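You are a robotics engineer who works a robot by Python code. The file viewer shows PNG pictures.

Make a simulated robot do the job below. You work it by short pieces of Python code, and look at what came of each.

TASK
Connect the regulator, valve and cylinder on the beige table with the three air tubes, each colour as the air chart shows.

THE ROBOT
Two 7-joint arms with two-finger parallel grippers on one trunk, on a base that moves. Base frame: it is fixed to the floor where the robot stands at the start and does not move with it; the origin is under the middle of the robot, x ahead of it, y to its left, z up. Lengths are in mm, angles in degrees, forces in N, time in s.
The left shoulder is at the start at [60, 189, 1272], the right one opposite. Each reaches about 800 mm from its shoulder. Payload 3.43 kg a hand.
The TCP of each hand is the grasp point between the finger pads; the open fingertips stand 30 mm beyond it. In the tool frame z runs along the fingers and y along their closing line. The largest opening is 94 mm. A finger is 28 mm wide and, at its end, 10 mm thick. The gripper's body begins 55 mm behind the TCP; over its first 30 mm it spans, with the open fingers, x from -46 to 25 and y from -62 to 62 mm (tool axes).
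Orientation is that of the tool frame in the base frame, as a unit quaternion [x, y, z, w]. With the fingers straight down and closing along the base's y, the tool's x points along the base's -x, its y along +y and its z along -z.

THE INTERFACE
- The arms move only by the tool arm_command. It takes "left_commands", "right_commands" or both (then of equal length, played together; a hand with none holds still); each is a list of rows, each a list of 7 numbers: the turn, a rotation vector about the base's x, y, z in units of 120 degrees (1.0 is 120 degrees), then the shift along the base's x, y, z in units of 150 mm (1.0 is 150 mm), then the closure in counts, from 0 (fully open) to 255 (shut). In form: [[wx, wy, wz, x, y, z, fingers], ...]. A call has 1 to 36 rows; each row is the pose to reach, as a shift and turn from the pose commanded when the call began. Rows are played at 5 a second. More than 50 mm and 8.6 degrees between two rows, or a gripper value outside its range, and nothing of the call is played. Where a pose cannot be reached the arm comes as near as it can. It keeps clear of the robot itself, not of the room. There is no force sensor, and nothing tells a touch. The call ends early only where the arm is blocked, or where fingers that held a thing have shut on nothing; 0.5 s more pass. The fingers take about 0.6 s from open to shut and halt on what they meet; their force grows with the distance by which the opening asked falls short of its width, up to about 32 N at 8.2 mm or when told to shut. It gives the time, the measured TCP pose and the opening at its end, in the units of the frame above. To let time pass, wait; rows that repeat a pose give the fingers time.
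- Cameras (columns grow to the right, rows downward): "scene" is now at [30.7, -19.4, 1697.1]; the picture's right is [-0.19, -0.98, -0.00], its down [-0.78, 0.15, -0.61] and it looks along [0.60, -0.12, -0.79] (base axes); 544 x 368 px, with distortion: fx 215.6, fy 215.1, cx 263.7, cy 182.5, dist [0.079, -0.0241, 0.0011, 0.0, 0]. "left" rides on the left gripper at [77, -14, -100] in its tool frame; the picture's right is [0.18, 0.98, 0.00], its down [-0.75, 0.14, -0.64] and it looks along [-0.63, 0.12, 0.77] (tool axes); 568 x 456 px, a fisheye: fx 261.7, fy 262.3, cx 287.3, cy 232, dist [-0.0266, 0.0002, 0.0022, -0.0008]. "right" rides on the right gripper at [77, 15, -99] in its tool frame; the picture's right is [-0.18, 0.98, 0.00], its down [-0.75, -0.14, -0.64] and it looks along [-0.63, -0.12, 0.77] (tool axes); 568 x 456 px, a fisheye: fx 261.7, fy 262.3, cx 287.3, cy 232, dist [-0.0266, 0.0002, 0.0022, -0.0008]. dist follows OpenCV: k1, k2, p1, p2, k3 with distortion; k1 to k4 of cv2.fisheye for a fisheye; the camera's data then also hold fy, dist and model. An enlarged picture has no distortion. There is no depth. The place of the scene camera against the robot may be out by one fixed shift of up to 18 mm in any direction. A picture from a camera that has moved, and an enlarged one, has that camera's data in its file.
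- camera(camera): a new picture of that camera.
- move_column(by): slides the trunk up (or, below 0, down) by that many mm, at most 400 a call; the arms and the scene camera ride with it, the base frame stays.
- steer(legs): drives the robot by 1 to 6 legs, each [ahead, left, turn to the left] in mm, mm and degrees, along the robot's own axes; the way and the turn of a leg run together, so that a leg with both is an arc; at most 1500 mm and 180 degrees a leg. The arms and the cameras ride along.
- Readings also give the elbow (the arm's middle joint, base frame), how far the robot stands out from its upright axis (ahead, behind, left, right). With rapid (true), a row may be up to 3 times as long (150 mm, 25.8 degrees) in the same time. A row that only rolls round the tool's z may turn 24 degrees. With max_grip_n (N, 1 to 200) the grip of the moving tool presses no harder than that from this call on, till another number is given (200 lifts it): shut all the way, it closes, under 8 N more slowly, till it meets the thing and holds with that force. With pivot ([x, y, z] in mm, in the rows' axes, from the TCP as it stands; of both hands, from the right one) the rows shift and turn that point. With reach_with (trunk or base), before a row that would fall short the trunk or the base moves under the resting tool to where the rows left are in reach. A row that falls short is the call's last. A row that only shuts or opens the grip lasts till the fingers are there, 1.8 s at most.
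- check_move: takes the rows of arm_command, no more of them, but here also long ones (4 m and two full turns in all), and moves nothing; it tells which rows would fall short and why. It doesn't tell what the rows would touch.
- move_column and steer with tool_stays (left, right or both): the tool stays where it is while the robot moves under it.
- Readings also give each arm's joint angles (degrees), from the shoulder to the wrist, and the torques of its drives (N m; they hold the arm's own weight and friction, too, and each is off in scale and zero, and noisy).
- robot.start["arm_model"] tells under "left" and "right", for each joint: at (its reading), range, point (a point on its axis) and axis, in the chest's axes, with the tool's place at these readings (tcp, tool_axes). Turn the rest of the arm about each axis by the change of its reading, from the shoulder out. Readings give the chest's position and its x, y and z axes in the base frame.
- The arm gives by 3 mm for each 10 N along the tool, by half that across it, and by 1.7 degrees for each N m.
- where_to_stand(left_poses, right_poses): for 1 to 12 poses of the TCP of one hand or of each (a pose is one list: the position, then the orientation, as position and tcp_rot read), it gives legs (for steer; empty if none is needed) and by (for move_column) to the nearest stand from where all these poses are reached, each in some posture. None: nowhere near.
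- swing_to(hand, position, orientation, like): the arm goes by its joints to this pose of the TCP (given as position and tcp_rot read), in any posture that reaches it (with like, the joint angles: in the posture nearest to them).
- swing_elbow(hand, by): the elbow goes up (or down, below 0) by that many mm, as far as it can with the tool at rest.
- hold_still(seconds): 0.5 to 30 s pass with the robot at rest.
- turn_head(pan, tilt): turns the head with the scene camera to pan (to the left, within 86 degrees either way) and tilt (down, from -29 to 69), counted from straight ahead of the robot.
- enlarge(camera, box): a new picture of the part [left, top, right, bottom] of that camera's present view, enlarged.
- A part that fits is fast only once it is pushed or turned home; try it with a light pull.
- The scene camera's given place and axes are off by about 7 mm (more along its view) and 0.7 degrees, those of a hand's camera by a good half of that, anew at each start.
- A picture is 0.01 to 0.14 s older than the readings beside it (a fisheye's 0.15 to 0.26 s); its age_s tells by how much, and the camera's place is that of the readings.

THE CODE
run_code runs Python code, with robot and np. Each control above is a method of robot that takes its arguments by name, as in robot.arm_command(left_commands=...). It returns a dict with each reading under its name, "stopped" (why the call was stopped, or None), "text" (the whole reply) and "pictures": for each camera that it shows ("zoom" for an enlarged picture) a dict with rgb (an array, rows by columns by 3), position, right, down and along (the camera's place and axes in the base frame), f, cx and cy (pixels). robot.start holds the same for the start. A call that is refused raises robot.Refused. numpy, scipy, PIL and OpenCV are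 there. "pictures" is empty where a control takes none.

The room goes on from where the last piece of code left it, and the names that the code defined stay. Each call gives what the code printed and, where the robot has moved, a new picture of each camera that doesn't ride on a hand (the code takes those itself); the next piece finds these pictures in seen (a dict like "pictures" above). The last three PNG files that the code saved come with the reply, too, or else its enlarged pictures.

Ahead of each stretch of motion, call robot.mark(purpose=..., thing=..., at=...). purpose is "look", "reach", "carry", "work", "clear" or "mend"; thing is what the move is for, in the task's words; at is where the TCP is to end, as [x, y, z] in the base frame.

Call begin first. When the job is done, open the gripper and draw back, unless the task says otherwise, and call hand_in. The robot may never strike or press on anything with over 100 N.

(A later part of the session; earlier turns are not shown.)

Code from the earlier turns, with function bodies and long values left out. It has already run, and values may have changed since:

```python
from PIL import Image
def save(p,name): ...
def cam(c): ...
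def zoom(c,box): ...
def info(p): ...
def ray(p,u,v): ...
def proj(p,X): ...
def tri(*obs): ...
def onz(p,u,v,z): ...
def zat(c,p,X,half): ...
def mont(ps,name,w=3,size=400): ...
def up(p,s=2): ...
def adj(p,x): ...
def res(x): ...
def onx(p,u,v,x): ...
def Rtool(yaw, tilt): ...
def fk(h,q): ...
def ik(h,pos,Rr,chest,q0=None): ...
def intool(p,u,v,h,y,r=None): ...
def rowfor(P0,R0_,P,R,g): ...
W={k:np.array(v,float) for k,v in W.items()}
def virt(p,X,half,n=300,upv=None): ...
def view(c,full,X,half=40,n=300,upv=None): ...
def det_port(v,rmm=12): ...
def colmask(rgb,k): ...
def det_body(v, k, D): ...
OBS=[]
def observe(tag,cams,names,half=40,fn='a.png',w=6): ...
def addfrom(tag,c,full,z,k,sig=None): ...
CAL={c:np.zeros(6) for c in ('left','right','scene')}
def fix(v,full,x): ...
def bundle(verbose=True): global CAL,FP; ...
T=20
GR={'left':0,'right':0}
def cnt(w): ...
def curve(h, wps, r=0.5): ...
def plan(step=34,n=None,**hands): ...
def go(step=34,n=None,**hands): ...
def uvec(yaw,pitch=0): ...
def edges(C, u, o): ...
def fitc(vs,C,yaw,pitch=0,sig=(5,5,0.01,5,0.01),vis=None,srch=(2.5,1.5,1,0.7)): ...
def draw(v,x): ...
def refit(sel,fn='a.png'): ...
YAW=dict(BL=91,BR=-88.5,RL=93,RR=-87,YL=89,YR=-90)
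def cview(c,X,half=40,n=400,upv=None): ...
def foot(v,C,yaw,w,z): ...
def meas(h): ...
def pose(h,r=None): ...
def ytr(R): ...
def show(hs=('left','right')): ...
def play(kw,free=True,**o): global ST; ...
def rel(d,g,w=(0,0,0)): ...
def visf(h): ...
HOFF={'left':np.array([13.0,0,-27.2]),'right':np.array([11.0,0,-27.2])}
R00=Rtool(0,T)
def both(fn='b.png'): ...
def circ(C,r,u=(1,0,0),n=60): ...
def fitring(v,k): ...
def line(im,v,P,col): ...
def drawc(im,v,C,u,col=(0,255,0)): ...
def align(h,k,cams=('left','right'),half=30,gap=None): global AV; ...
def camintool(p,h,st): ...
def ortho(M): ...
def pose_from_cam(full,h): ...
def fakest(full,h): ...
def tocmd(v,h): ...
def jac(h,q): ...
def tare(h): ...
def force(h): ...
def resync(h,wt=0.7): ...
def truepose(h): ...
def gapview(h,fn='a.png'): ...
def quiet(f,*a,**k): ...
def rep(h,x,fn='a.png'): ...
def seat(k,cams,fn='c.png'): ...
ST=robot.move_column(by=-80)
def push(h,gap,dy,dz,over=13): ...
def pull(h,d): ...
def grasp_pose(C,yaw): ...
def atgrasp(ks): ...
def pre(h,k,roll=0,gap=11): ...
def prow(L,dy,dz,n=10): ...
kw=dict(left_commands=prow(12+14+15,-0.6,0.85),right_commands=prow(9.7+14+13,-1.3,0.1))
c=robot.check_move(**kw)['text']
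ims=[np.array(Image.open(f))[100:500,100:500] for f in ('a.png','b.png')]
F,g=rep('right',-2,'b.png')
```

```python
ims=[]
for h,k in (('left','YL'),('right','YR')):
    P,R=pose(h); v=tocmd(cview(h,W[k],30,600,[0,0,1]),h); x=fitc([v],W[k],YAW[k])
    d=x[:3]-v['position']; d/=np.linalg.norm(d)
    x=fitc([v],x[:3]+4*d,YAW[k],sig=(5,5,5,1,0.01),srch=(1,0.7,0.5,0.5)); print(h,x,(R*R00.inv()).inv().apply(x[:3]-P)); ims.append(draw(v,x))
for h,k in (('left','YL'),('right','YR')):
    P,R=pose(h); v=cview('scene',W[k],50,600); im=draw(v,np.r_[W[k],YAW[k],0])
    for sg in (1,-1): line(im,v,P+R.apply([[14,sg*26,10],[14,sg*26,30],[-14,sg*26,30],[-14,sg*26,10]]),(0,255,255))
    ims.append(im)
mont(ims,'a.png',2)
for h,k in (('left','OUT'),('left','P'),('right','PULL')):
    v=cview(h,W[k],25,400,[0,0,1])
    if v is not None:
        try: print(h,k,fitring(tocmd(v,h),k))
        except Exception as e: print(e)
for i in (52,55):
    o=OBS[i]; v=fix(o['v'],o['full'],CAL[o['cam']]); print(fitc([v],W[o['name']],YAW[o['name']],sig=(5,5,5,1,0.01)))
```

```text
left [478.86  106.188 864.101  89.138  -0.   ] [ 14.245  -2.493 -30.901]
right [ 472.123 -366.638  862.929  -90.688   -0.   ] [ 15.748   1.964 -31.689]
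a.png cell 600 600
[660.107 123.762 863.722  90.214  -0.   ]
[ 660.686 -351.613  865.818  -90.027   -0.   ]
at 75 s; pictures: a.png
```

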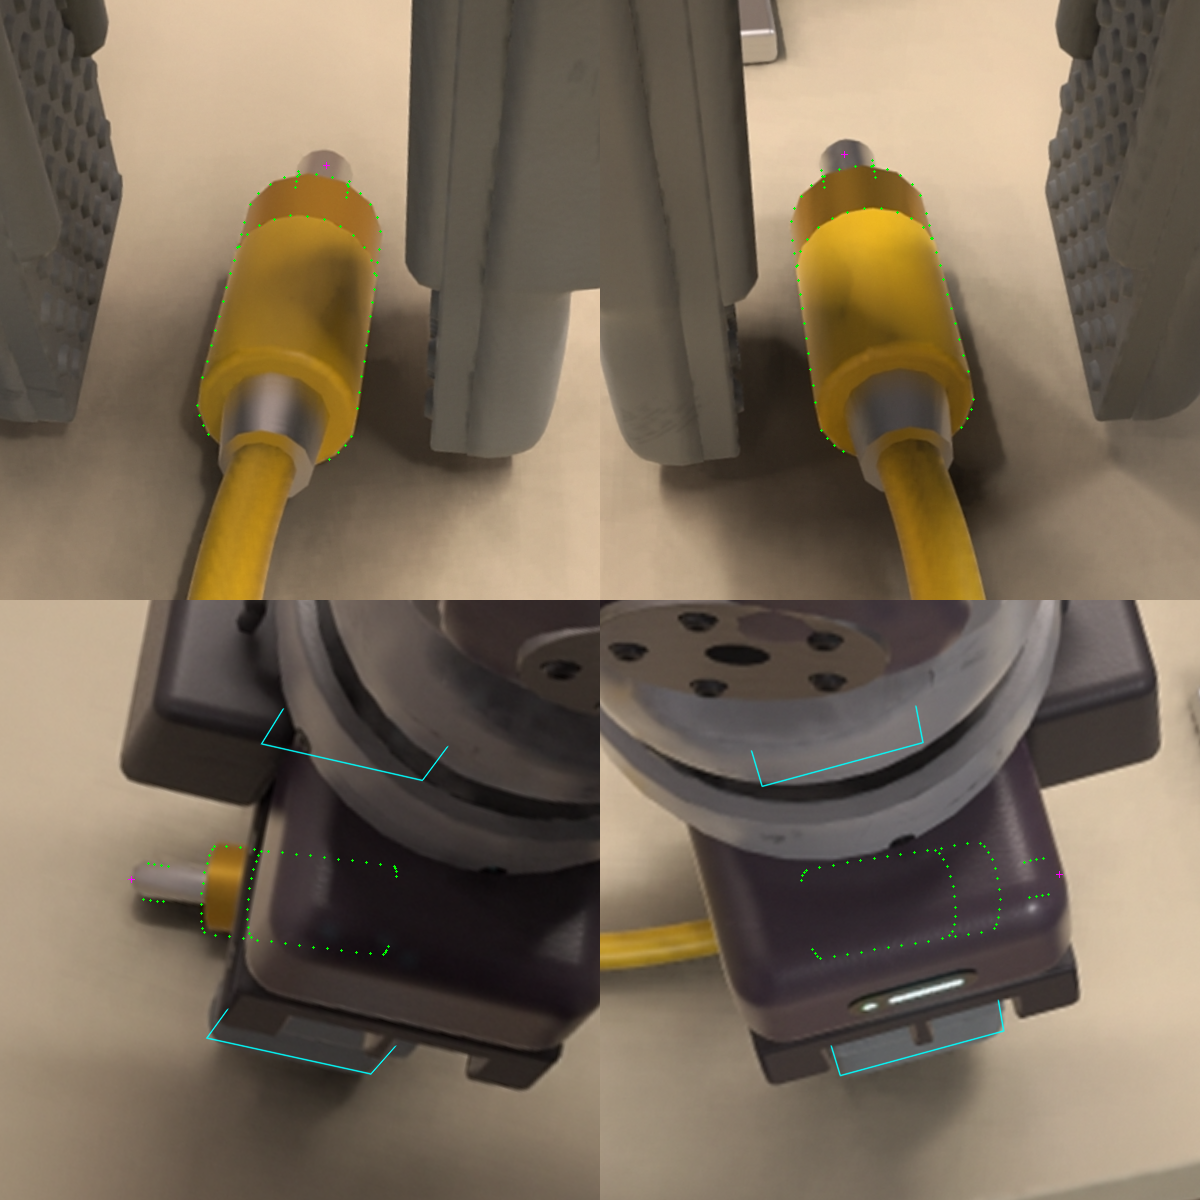

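```python
play(dict(left_commands=[rel([2.4,-0.8,-2.2],GR['left']),rel([2.4,-0.8,-2.2],255)],right_commands=[rel([2.2,0.6,-2.3],GR['right']),rel([2.2,0.6,-2.3],255)]),free=False)
HOFF['left']=np.array([12.6,0,-27.3]); HOFF['right']=np.array([13.0,0,-27.3])
if all(12<ST[h+'_gripper_width']<16 for h in GR):
    pr,Rr=pre('right','PUSH',0); PL,RL_=pose('left'); PR,RR_=pose('right')
    robot.mark(purpose='carry',thing='yellow air tube to the cylinder PUSH port',at=pr.round().tolist())
    ok=go(left=[(PL+[12,-8,105],Rtool(83,T),255),([720,20,1010],R00,255),([750,20,975],R00,255)],right=[(PR+[12,12,105],Rtool(-84,T),255),(pr+[-20,0,70],Rr,255),(pr,Rr,255)])
    resync('left',0.3);resync('right',0.3)
    align('right','PUSH',cams=('right','left')); both()
```

```text
t 76.5 stopped None chest [196.7, -51.6, 1241.6]
left cmd [478.7  91.1 892.8] [89.28 20.13  0.13] meas [478.2  93.2 892.8] [89.19 20.11  0.39] w 13.7 
    q [-27.6, 16.7, 74.5, 86.2, -56.4, 21.5, 173.0] tq [-0.65, -10.74, -5.46, -1.29, -0.17, 0.03, -0.02]
right cmd [ 472.7 -350.3  892.3] [-90.86  19.95  -0.17] meas [ 472.8 -349.6  892.9] [-90.84  19.87  -0.35] w 13.9 
    q [10.3, 1.1, 93.8, 79.0, -82.1, 19.8, 161.6] tq [0.22, -6.93, -5.45, -1.67, -0.05, 0.35, -0.17]
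t 82.0 stopped None chest [199.6, -50.3, 1243.1]
left cmd [749.9  20.2 975.3] [ 0.   19.92 -0.  ] meas [749.7  20.9 976.3] [ 0.  19.7  0. ] w 13.7 
    q [-15.5, 46.5, 18.4, 85.5, -27.5, 11.6, 41.8] tq [-0.31, -18.54, -7.9, -2.69, -0.1, -0.29, -0.06]
right cmd [ 753.6 -165.8  932.6] [-0.04 19.98  0.07] meas [ 754.  -166.   932.7] [-0.16 19.92  0.26] w 13.9 
    q [-9.8, 57.7, 7.9, 91.2, -43.4, 4.6, 52.5] tq [0.19, -16.34, -7.38, -3.65, -0.04, -0.35, -0.14]
nominal tip - port [-10.958  -0.175   0.049]
right port offset y,z [0.1 0.1] 150
left port offset y,z [0.2 0.5] 476
a.png cell 640 640
b.png cell 568 456
at 82 s; pictures: scene, a.png, b.png
```

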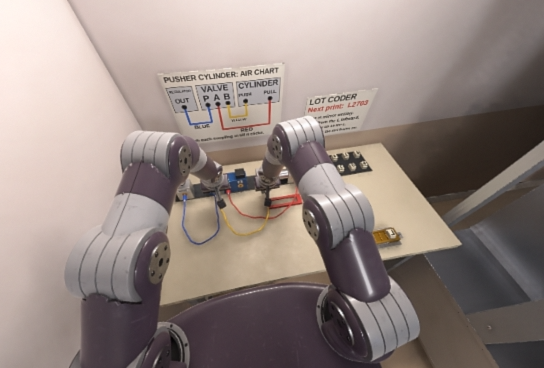

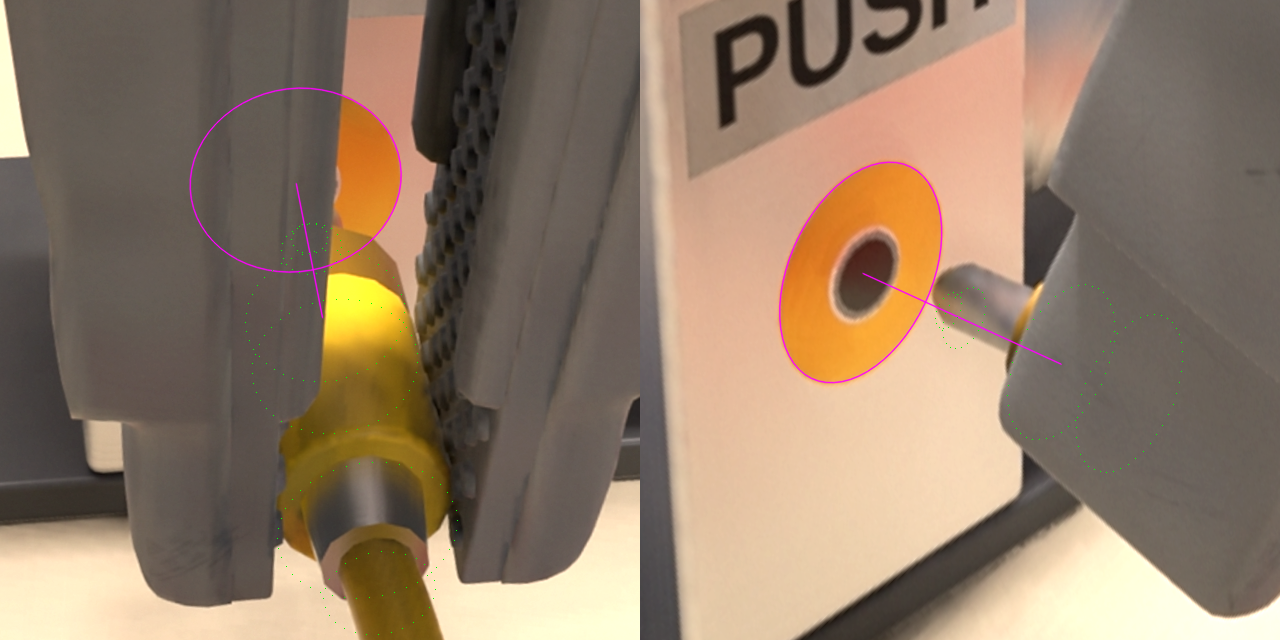

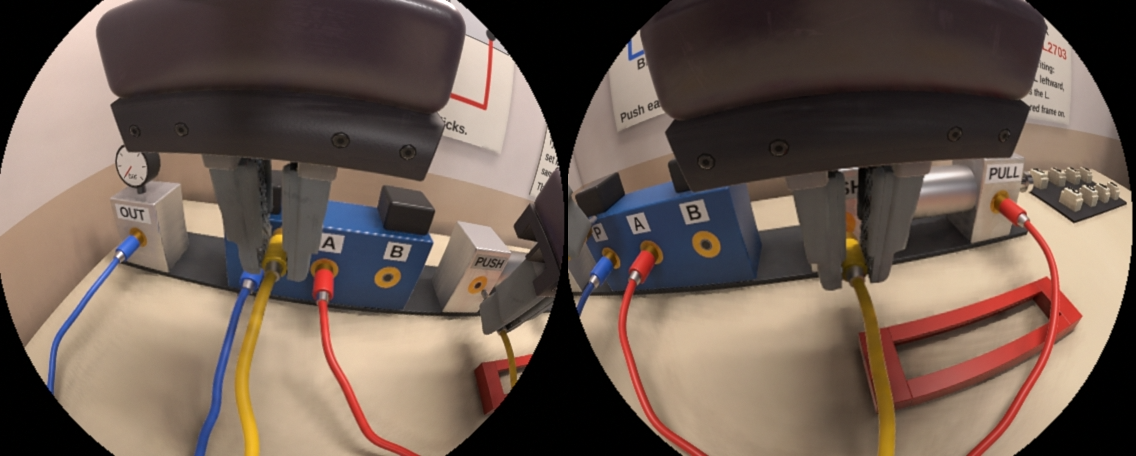

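```python
HOFF['right']=np.array([13.2,0,-24.9])
robot.mark(purpose='work',thing='push the yellow coupling into the cylinder PUSH port',at=[779,-165,930])
push('right',10.8,0.4,-2.5,over=13.5)
```

```text
38.3 F 21.3 gap 0.4 lag [-12.3   0.2   0.3] pos [ 779.5 -165.3  930.4] ytr [ 0.17 18.97 -0.04] dt [ 2.2 -5.4 -6.8 -9.3 -0.3 -4.2 -0. ] q -5.5 [-16.4, 10.5] chest [193.4, -52.2, 1243.1] None
at 84 s; pictures: scene, a.png
```

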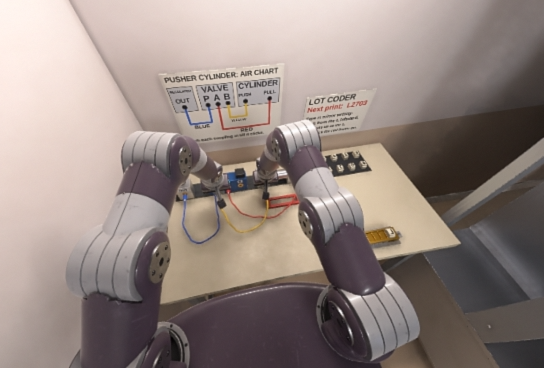

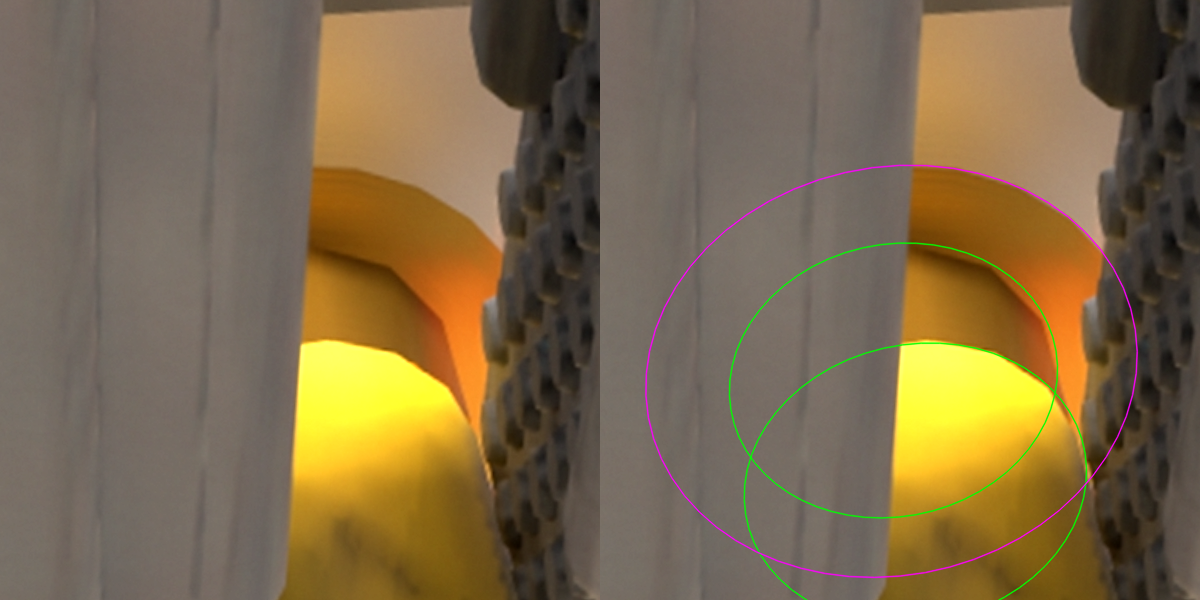

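```python
robot.mark(purpose='work',thing='light pull on the yellow coupling in PUSH',at=[779,-165,930])
F,g=pull('right',15.2)
gapview('left','c.png')
if g<1.1:
    robot.mark(purpose='clear',thing='yellow coupling in the cylinder PUSH port',at=[750,-255,980])
    play(dict(right_commands=[rel([0,0,0],cnt(32))])); resync('right',0.5)
    HOFF['left']=np.array([12.8,0,-25.5]); pl,Rl=pre('left','B'); PR,RR_=pose('right'); PL,_=pose('left')
    robot.mark(purpose='carry',thing='other yellow coupling to the valve B port',at=pl.round().tolist())
    ok=go(step=26,left=[(pl+[-3,0,42],Rl,255),(pl,Rl,255)],right=[(PR+[-16,0,58],RR_,cnt(32)),([750,-255,985],R00,cnt(32))])
    if ok: resync('left',0.3);resync('right',0.3); align('left','B')
```

```text
-15.2 F -2.2 gap 0.6 lag [ 1.4 -0.8  0.6] pos [ 778.  -166.3  930.7] ytr [ 0.04 20.06  0.18] dt [-0.7 -0.6  0.2  1.   0.1 -0.  -0.1] q -3.5 [-24.4, 7.4] chest [200.7, -50.8, 1243.1] None
colour edge at 9.55 face at 19.15 gap 1.6
c.png cell 600 600
t 86.0 stopped None chest [199.3, -50.3, 1243.0]
right cmd [ 776.8 -165.4  930.1] [-0.1  19.95  0.12] meas [ 777.2 -165.2  930. ] [-0.26 19.92  0.16] w 31.5 
    q [-9.4, 66.0, -3.4, 90.9, -24.2, 7.4, 32.9] tq [0.1, -16.94, -7.56, -3.57, -0.08, -0.47, -0.12]
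t 88.6 stopped None chest [198.9, -52.5, 1243.3]
left cmd [753.6 -66.1 930.7] [ 0.07 20.01 -0.04] meas [754.2 -67.  930.4] [ 0.26 20.04 -0.16] w 13.7 
    q [-25.5, 57.2, 18.9, 71.3, -30.9, 16.4, 54.2] tq [-0.31, -20.46, -8.24, -2.94, -0.09, -0.23, -0.05]
right cmd [ 749.7 -255.4  984.8] [-0.07 19.98  0.04] meas [ 748.9 -256.4  984.2] [-0.26 19.92  0.16] w 31.5 
    q [2.1, 54.4, -3.2, 103.5, 9.7, 5.4, -11.6] tq [0.18, -15.09, -7.26, -3.67, 0.0, -0.42, -0.14]
nominal tip - port [-10.677  -0.569  -0.32 ]
left port offset y,z [-0.1 -0.3] 163
right port offset y,z [-1.2  0.5] 445
a.png cell 640 640
at 91 s; pictures: scene, b.png, c.png, a.png
```

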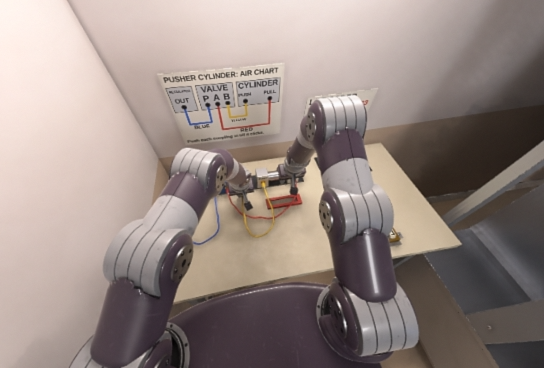

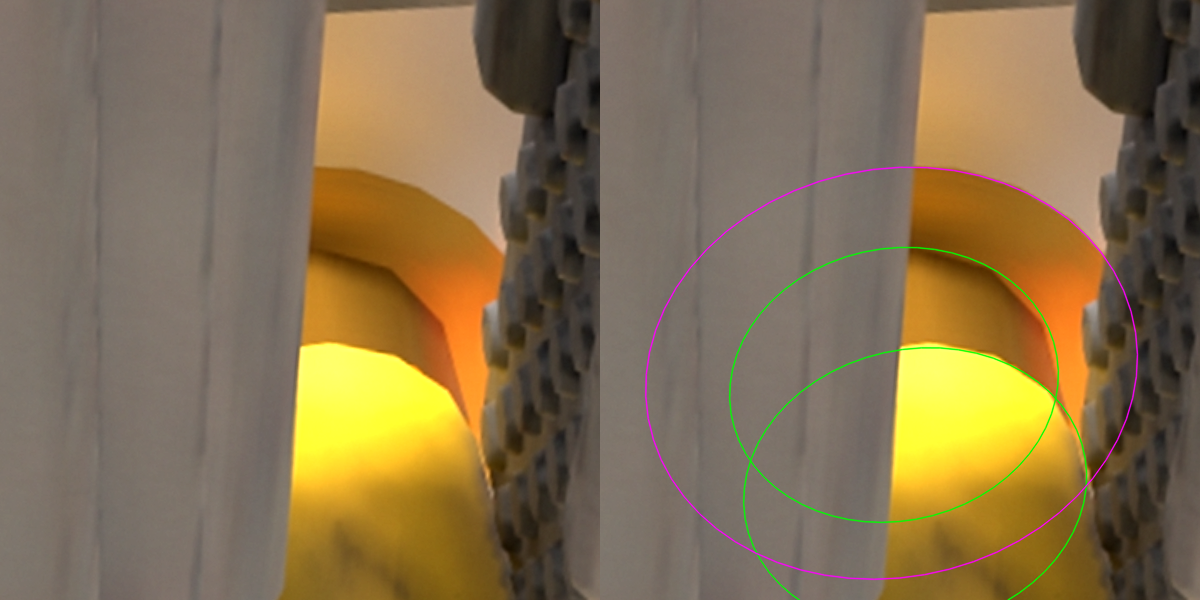

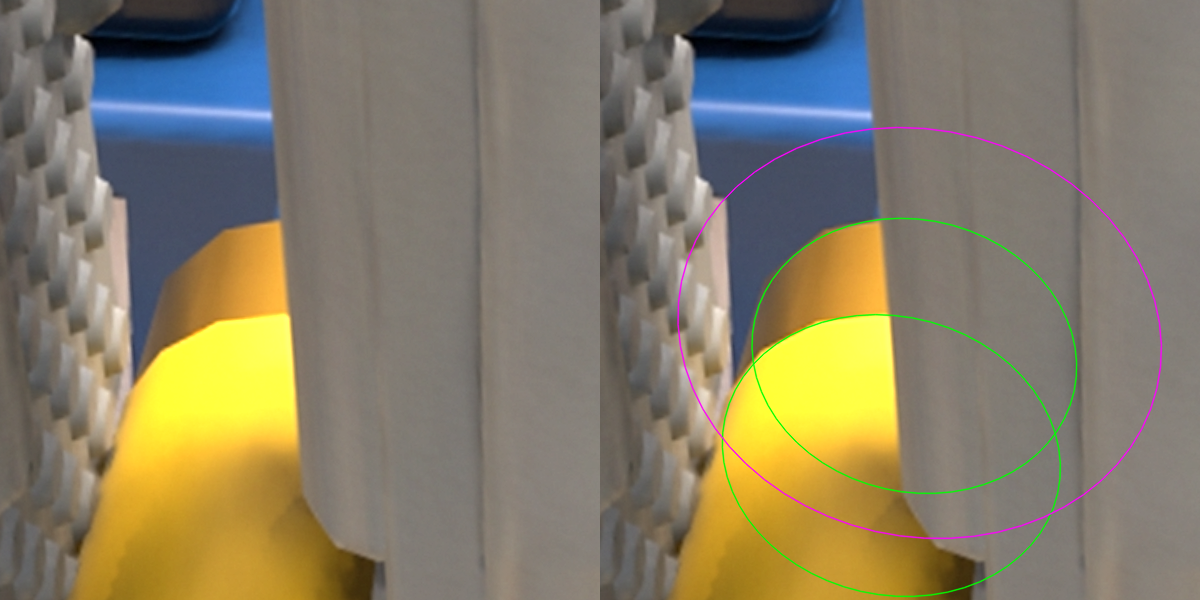

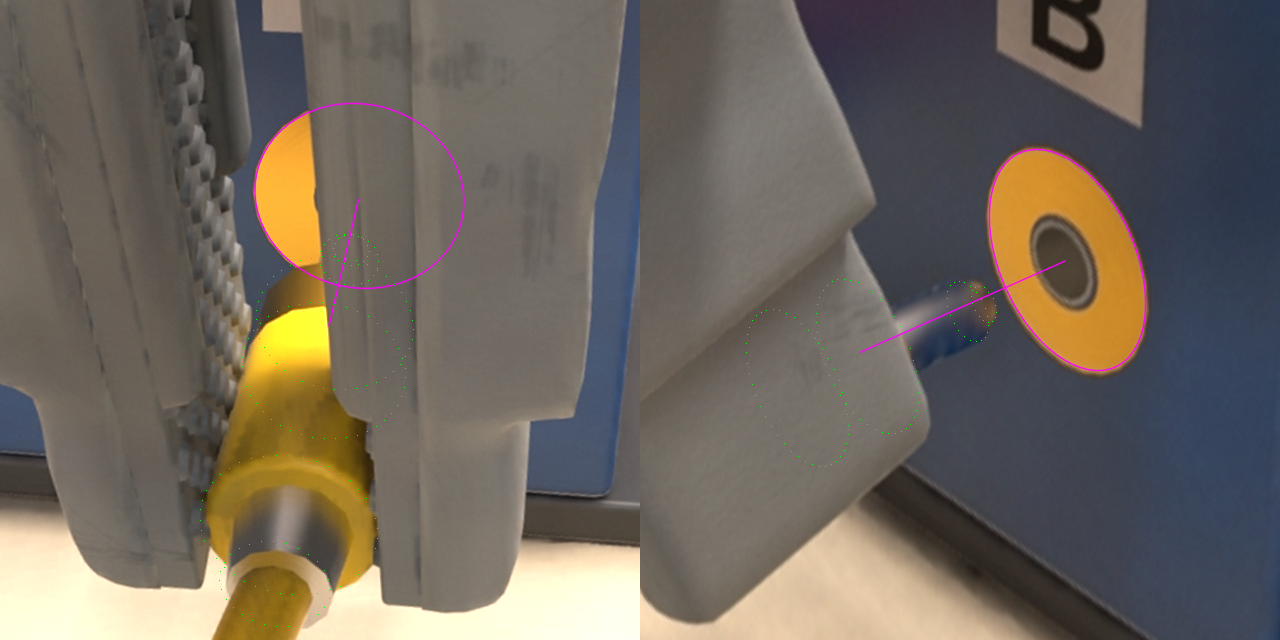

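```python
robot.mark(purpose='work',thing='push the yellow coupling into the valve B port',at=[779,-66,931])
push('left',10.6,0.4,0.4,over=14)
```

```text
38.6 F 13.9 gap 0.95 lag [-12.7  -0.6   0.5] pos [779.7 -66.7 931.3] ytr [-0.04 18.66  0.03] dt [ 5.3 -5.5 -5.5 -5.7 -1.8 -3.1  0. ] q 11.6 [-19.1, 23.0] chest [192.0, -51.3, 1243.4] None
at 93 s; pictures: scene, a.png
```

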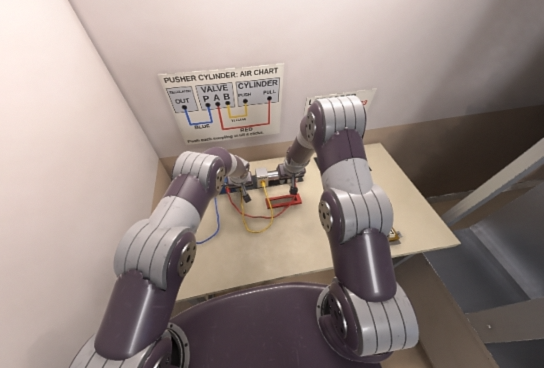

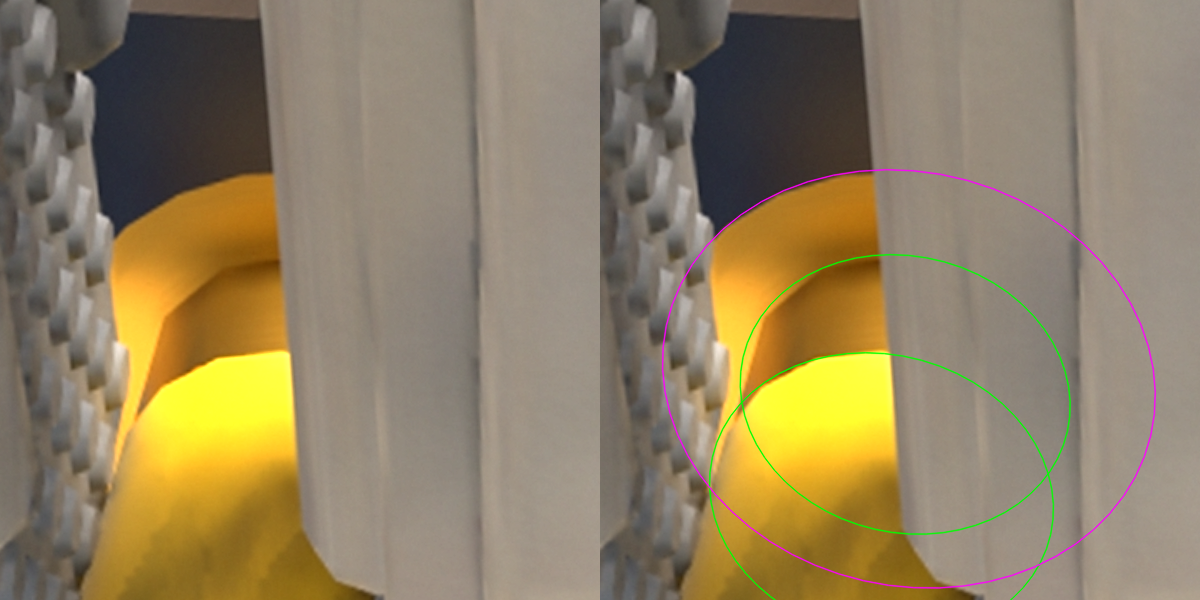

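```python
robot.mark(purpose='work',thing='light pull on the yellow coupling in B',at=[779,-66,931])
F,g=pull('left',16.3)
if g<1.4:
    robot.mark(purpose='clear',thing='the connected air tubes',at=[680,45,1080])
    play(dict(left_commands=[rel([0,0,0],cnt(32))])); resync('left',0.5); PL,RL_=pose('left')
    go(left=[(PL+[-22,0,85],RL_,cnt(32)),([680,45,1080],Rtool(0,8),0)],right=[([680,-340,1080],Rtool(0,8),0)])
    mont(sum([seat(k,[c],None) for k,c in (('OUT','left'),('P','left'),('A','left'),('B','left'),('PUSH','right'),('PULL','right'))],[]),'a.png',3)
    both(); v=cview('scene',np.array([720,-80,880.]),330,700); mont([v],'c.png',1)
```

```text
-16.3 F -2.9 gap 0.95 lag [2.9 0.1 0. ] pos [779.  -66.  930.8] ytr [ 0.08 20.29 -0.21] dt [-1.   0.1  1.2  1.2  0.3  0.5  0. ] q 14.6 [-24.9, 19.4] chest [200.9, -51.7, 1242.2] None
t 94.9 stopped None chest [199.7, -50.7, 1242.7]
left cmd [776.1 -65.7 930.7] [ 0.11 19.99 -0.13] meas [776.2 -64.7 930.3] [ 0.16 19.92 -0.26] w 31.6 
    q [-24.3, 61.8, 14.5, 67.2, -24.4, 19.7, 46.3] tq [-0.19, -21.71, -8.15, -2.89, -0.22, -0.28, 0.0]
t 97.6 stopped None chest [197.4, -51.4, 1243.2]
left cmd [ 680.3   44.8 1080.3] [-0.03  8.04  0.  ] meas [ 681.1   44.  1081.2] [-0.12  8.15  0.01] w 93.6 
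    q [-13.2, 27.9, 15.3, 98.5, -3.6, 30.2, 16.2] tq [-0.21, -14.95, -7.37, -2.9, -0.07, -0.14, -0.04]
right cmd [ 679.9 -339.9 1079.8] [-0.    7.98  0.03] meas [ 679.6 -339.6 1079.2] [-0.01  7.91  0.12] w 91.5 
    q [14.1, 39.6, -6.6, 110.3, 4.0, 29.0, -17.7] tq [0.21, -13.15, -6.73, -4.23, 0.04, -0.19, -0.18]
a.png cell 500 500
b.png cell 568 456
c.png cell 700 700
at 98 s; pictures: scene, a.png, b.png, c.png
```

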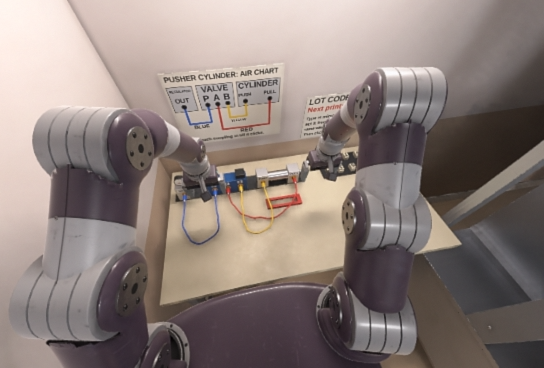

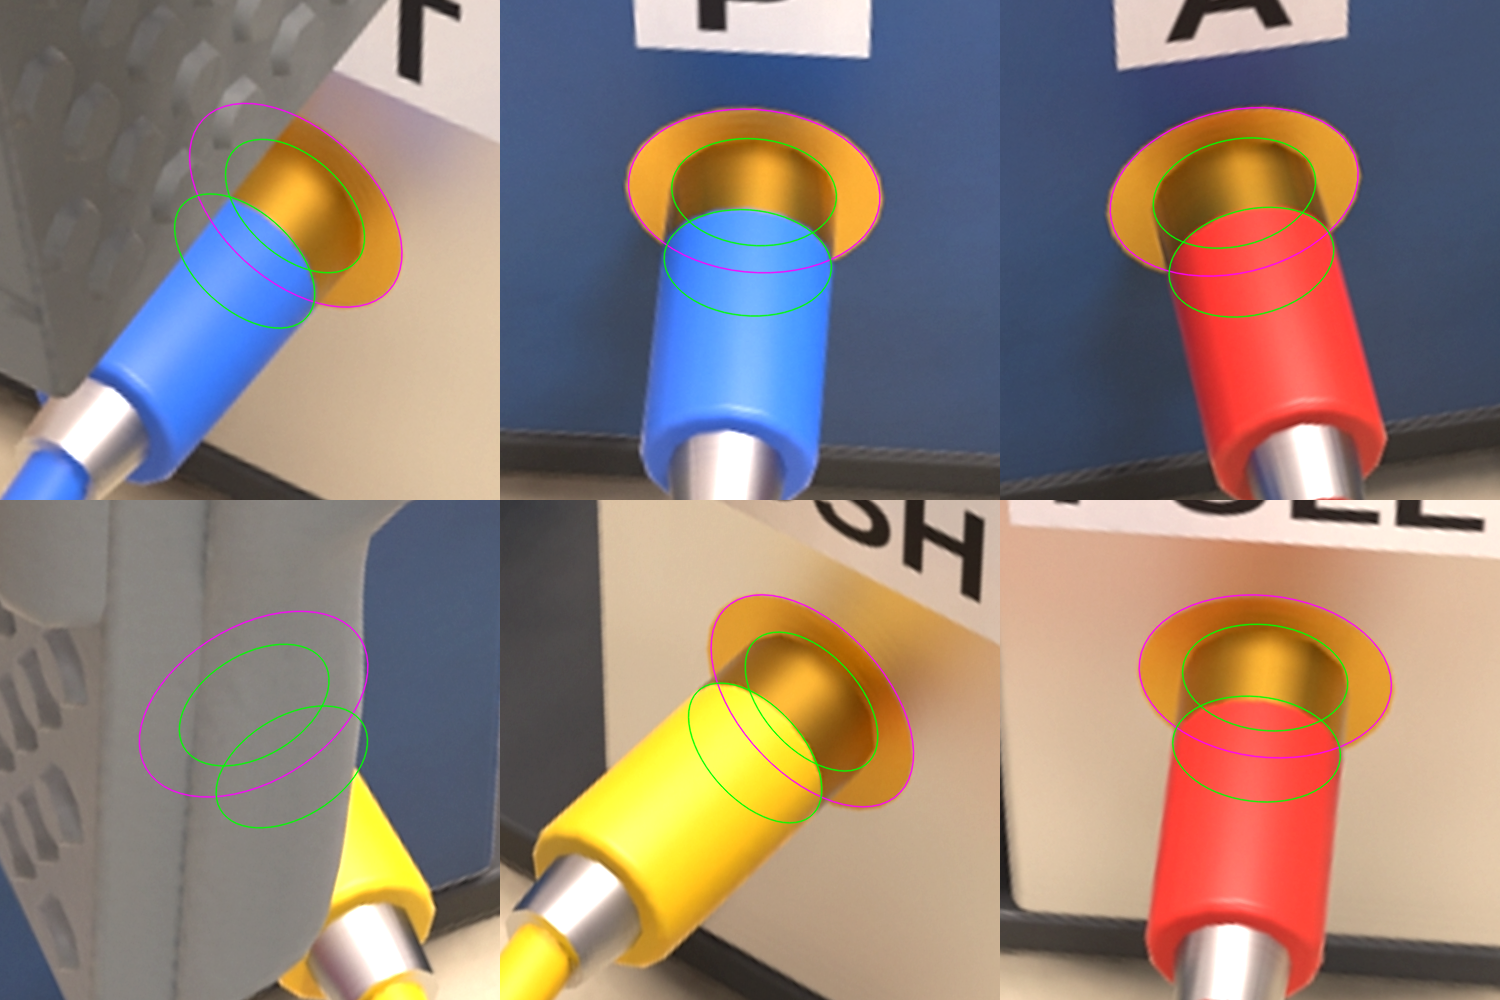

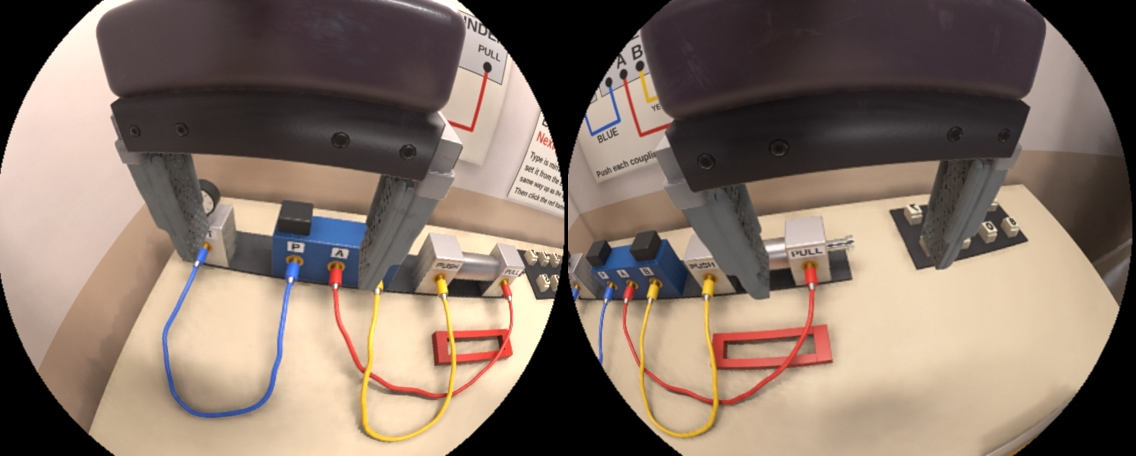

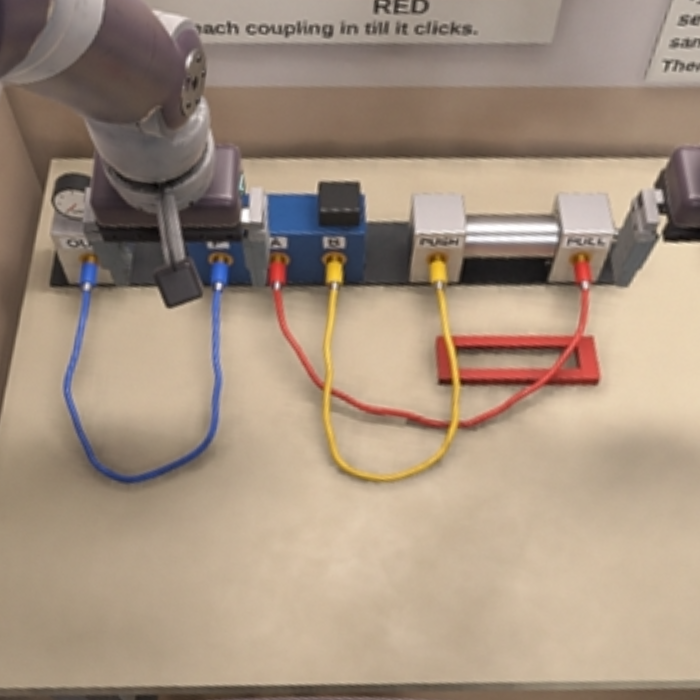

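```python
mont(seat('B',['right','scene'],None)+seat('OUT',['scene'],None),'a.png',3)
```

```text
a.png cell 500 500
at 98 s; pictures: a.png
```

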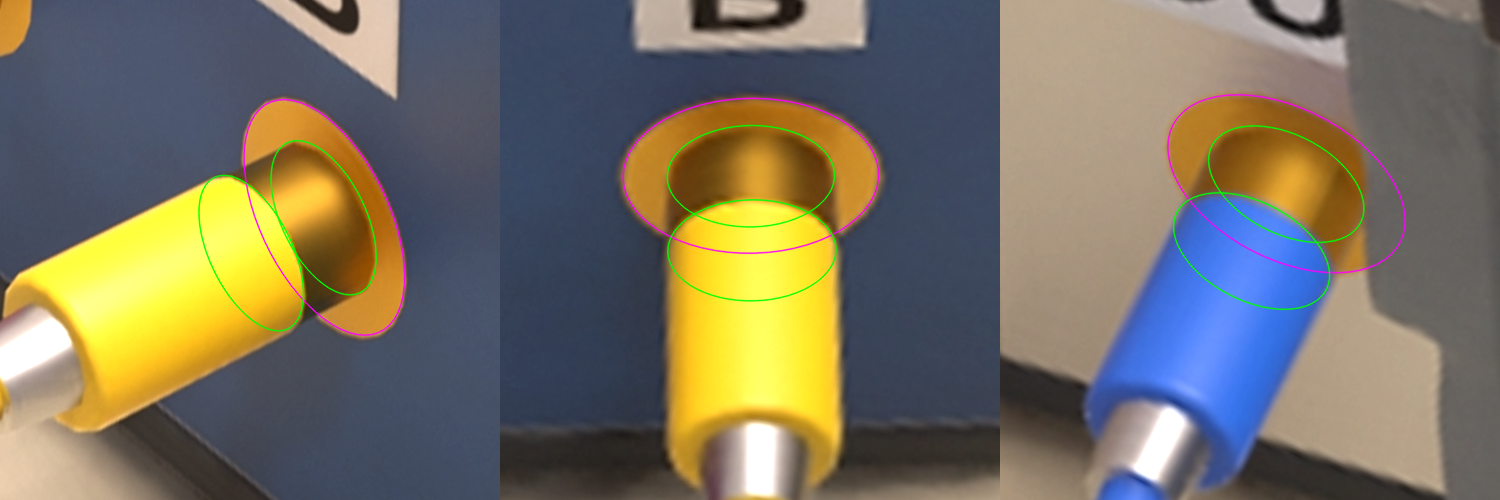

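Request:
hand_in()

```text
Handed in.
```

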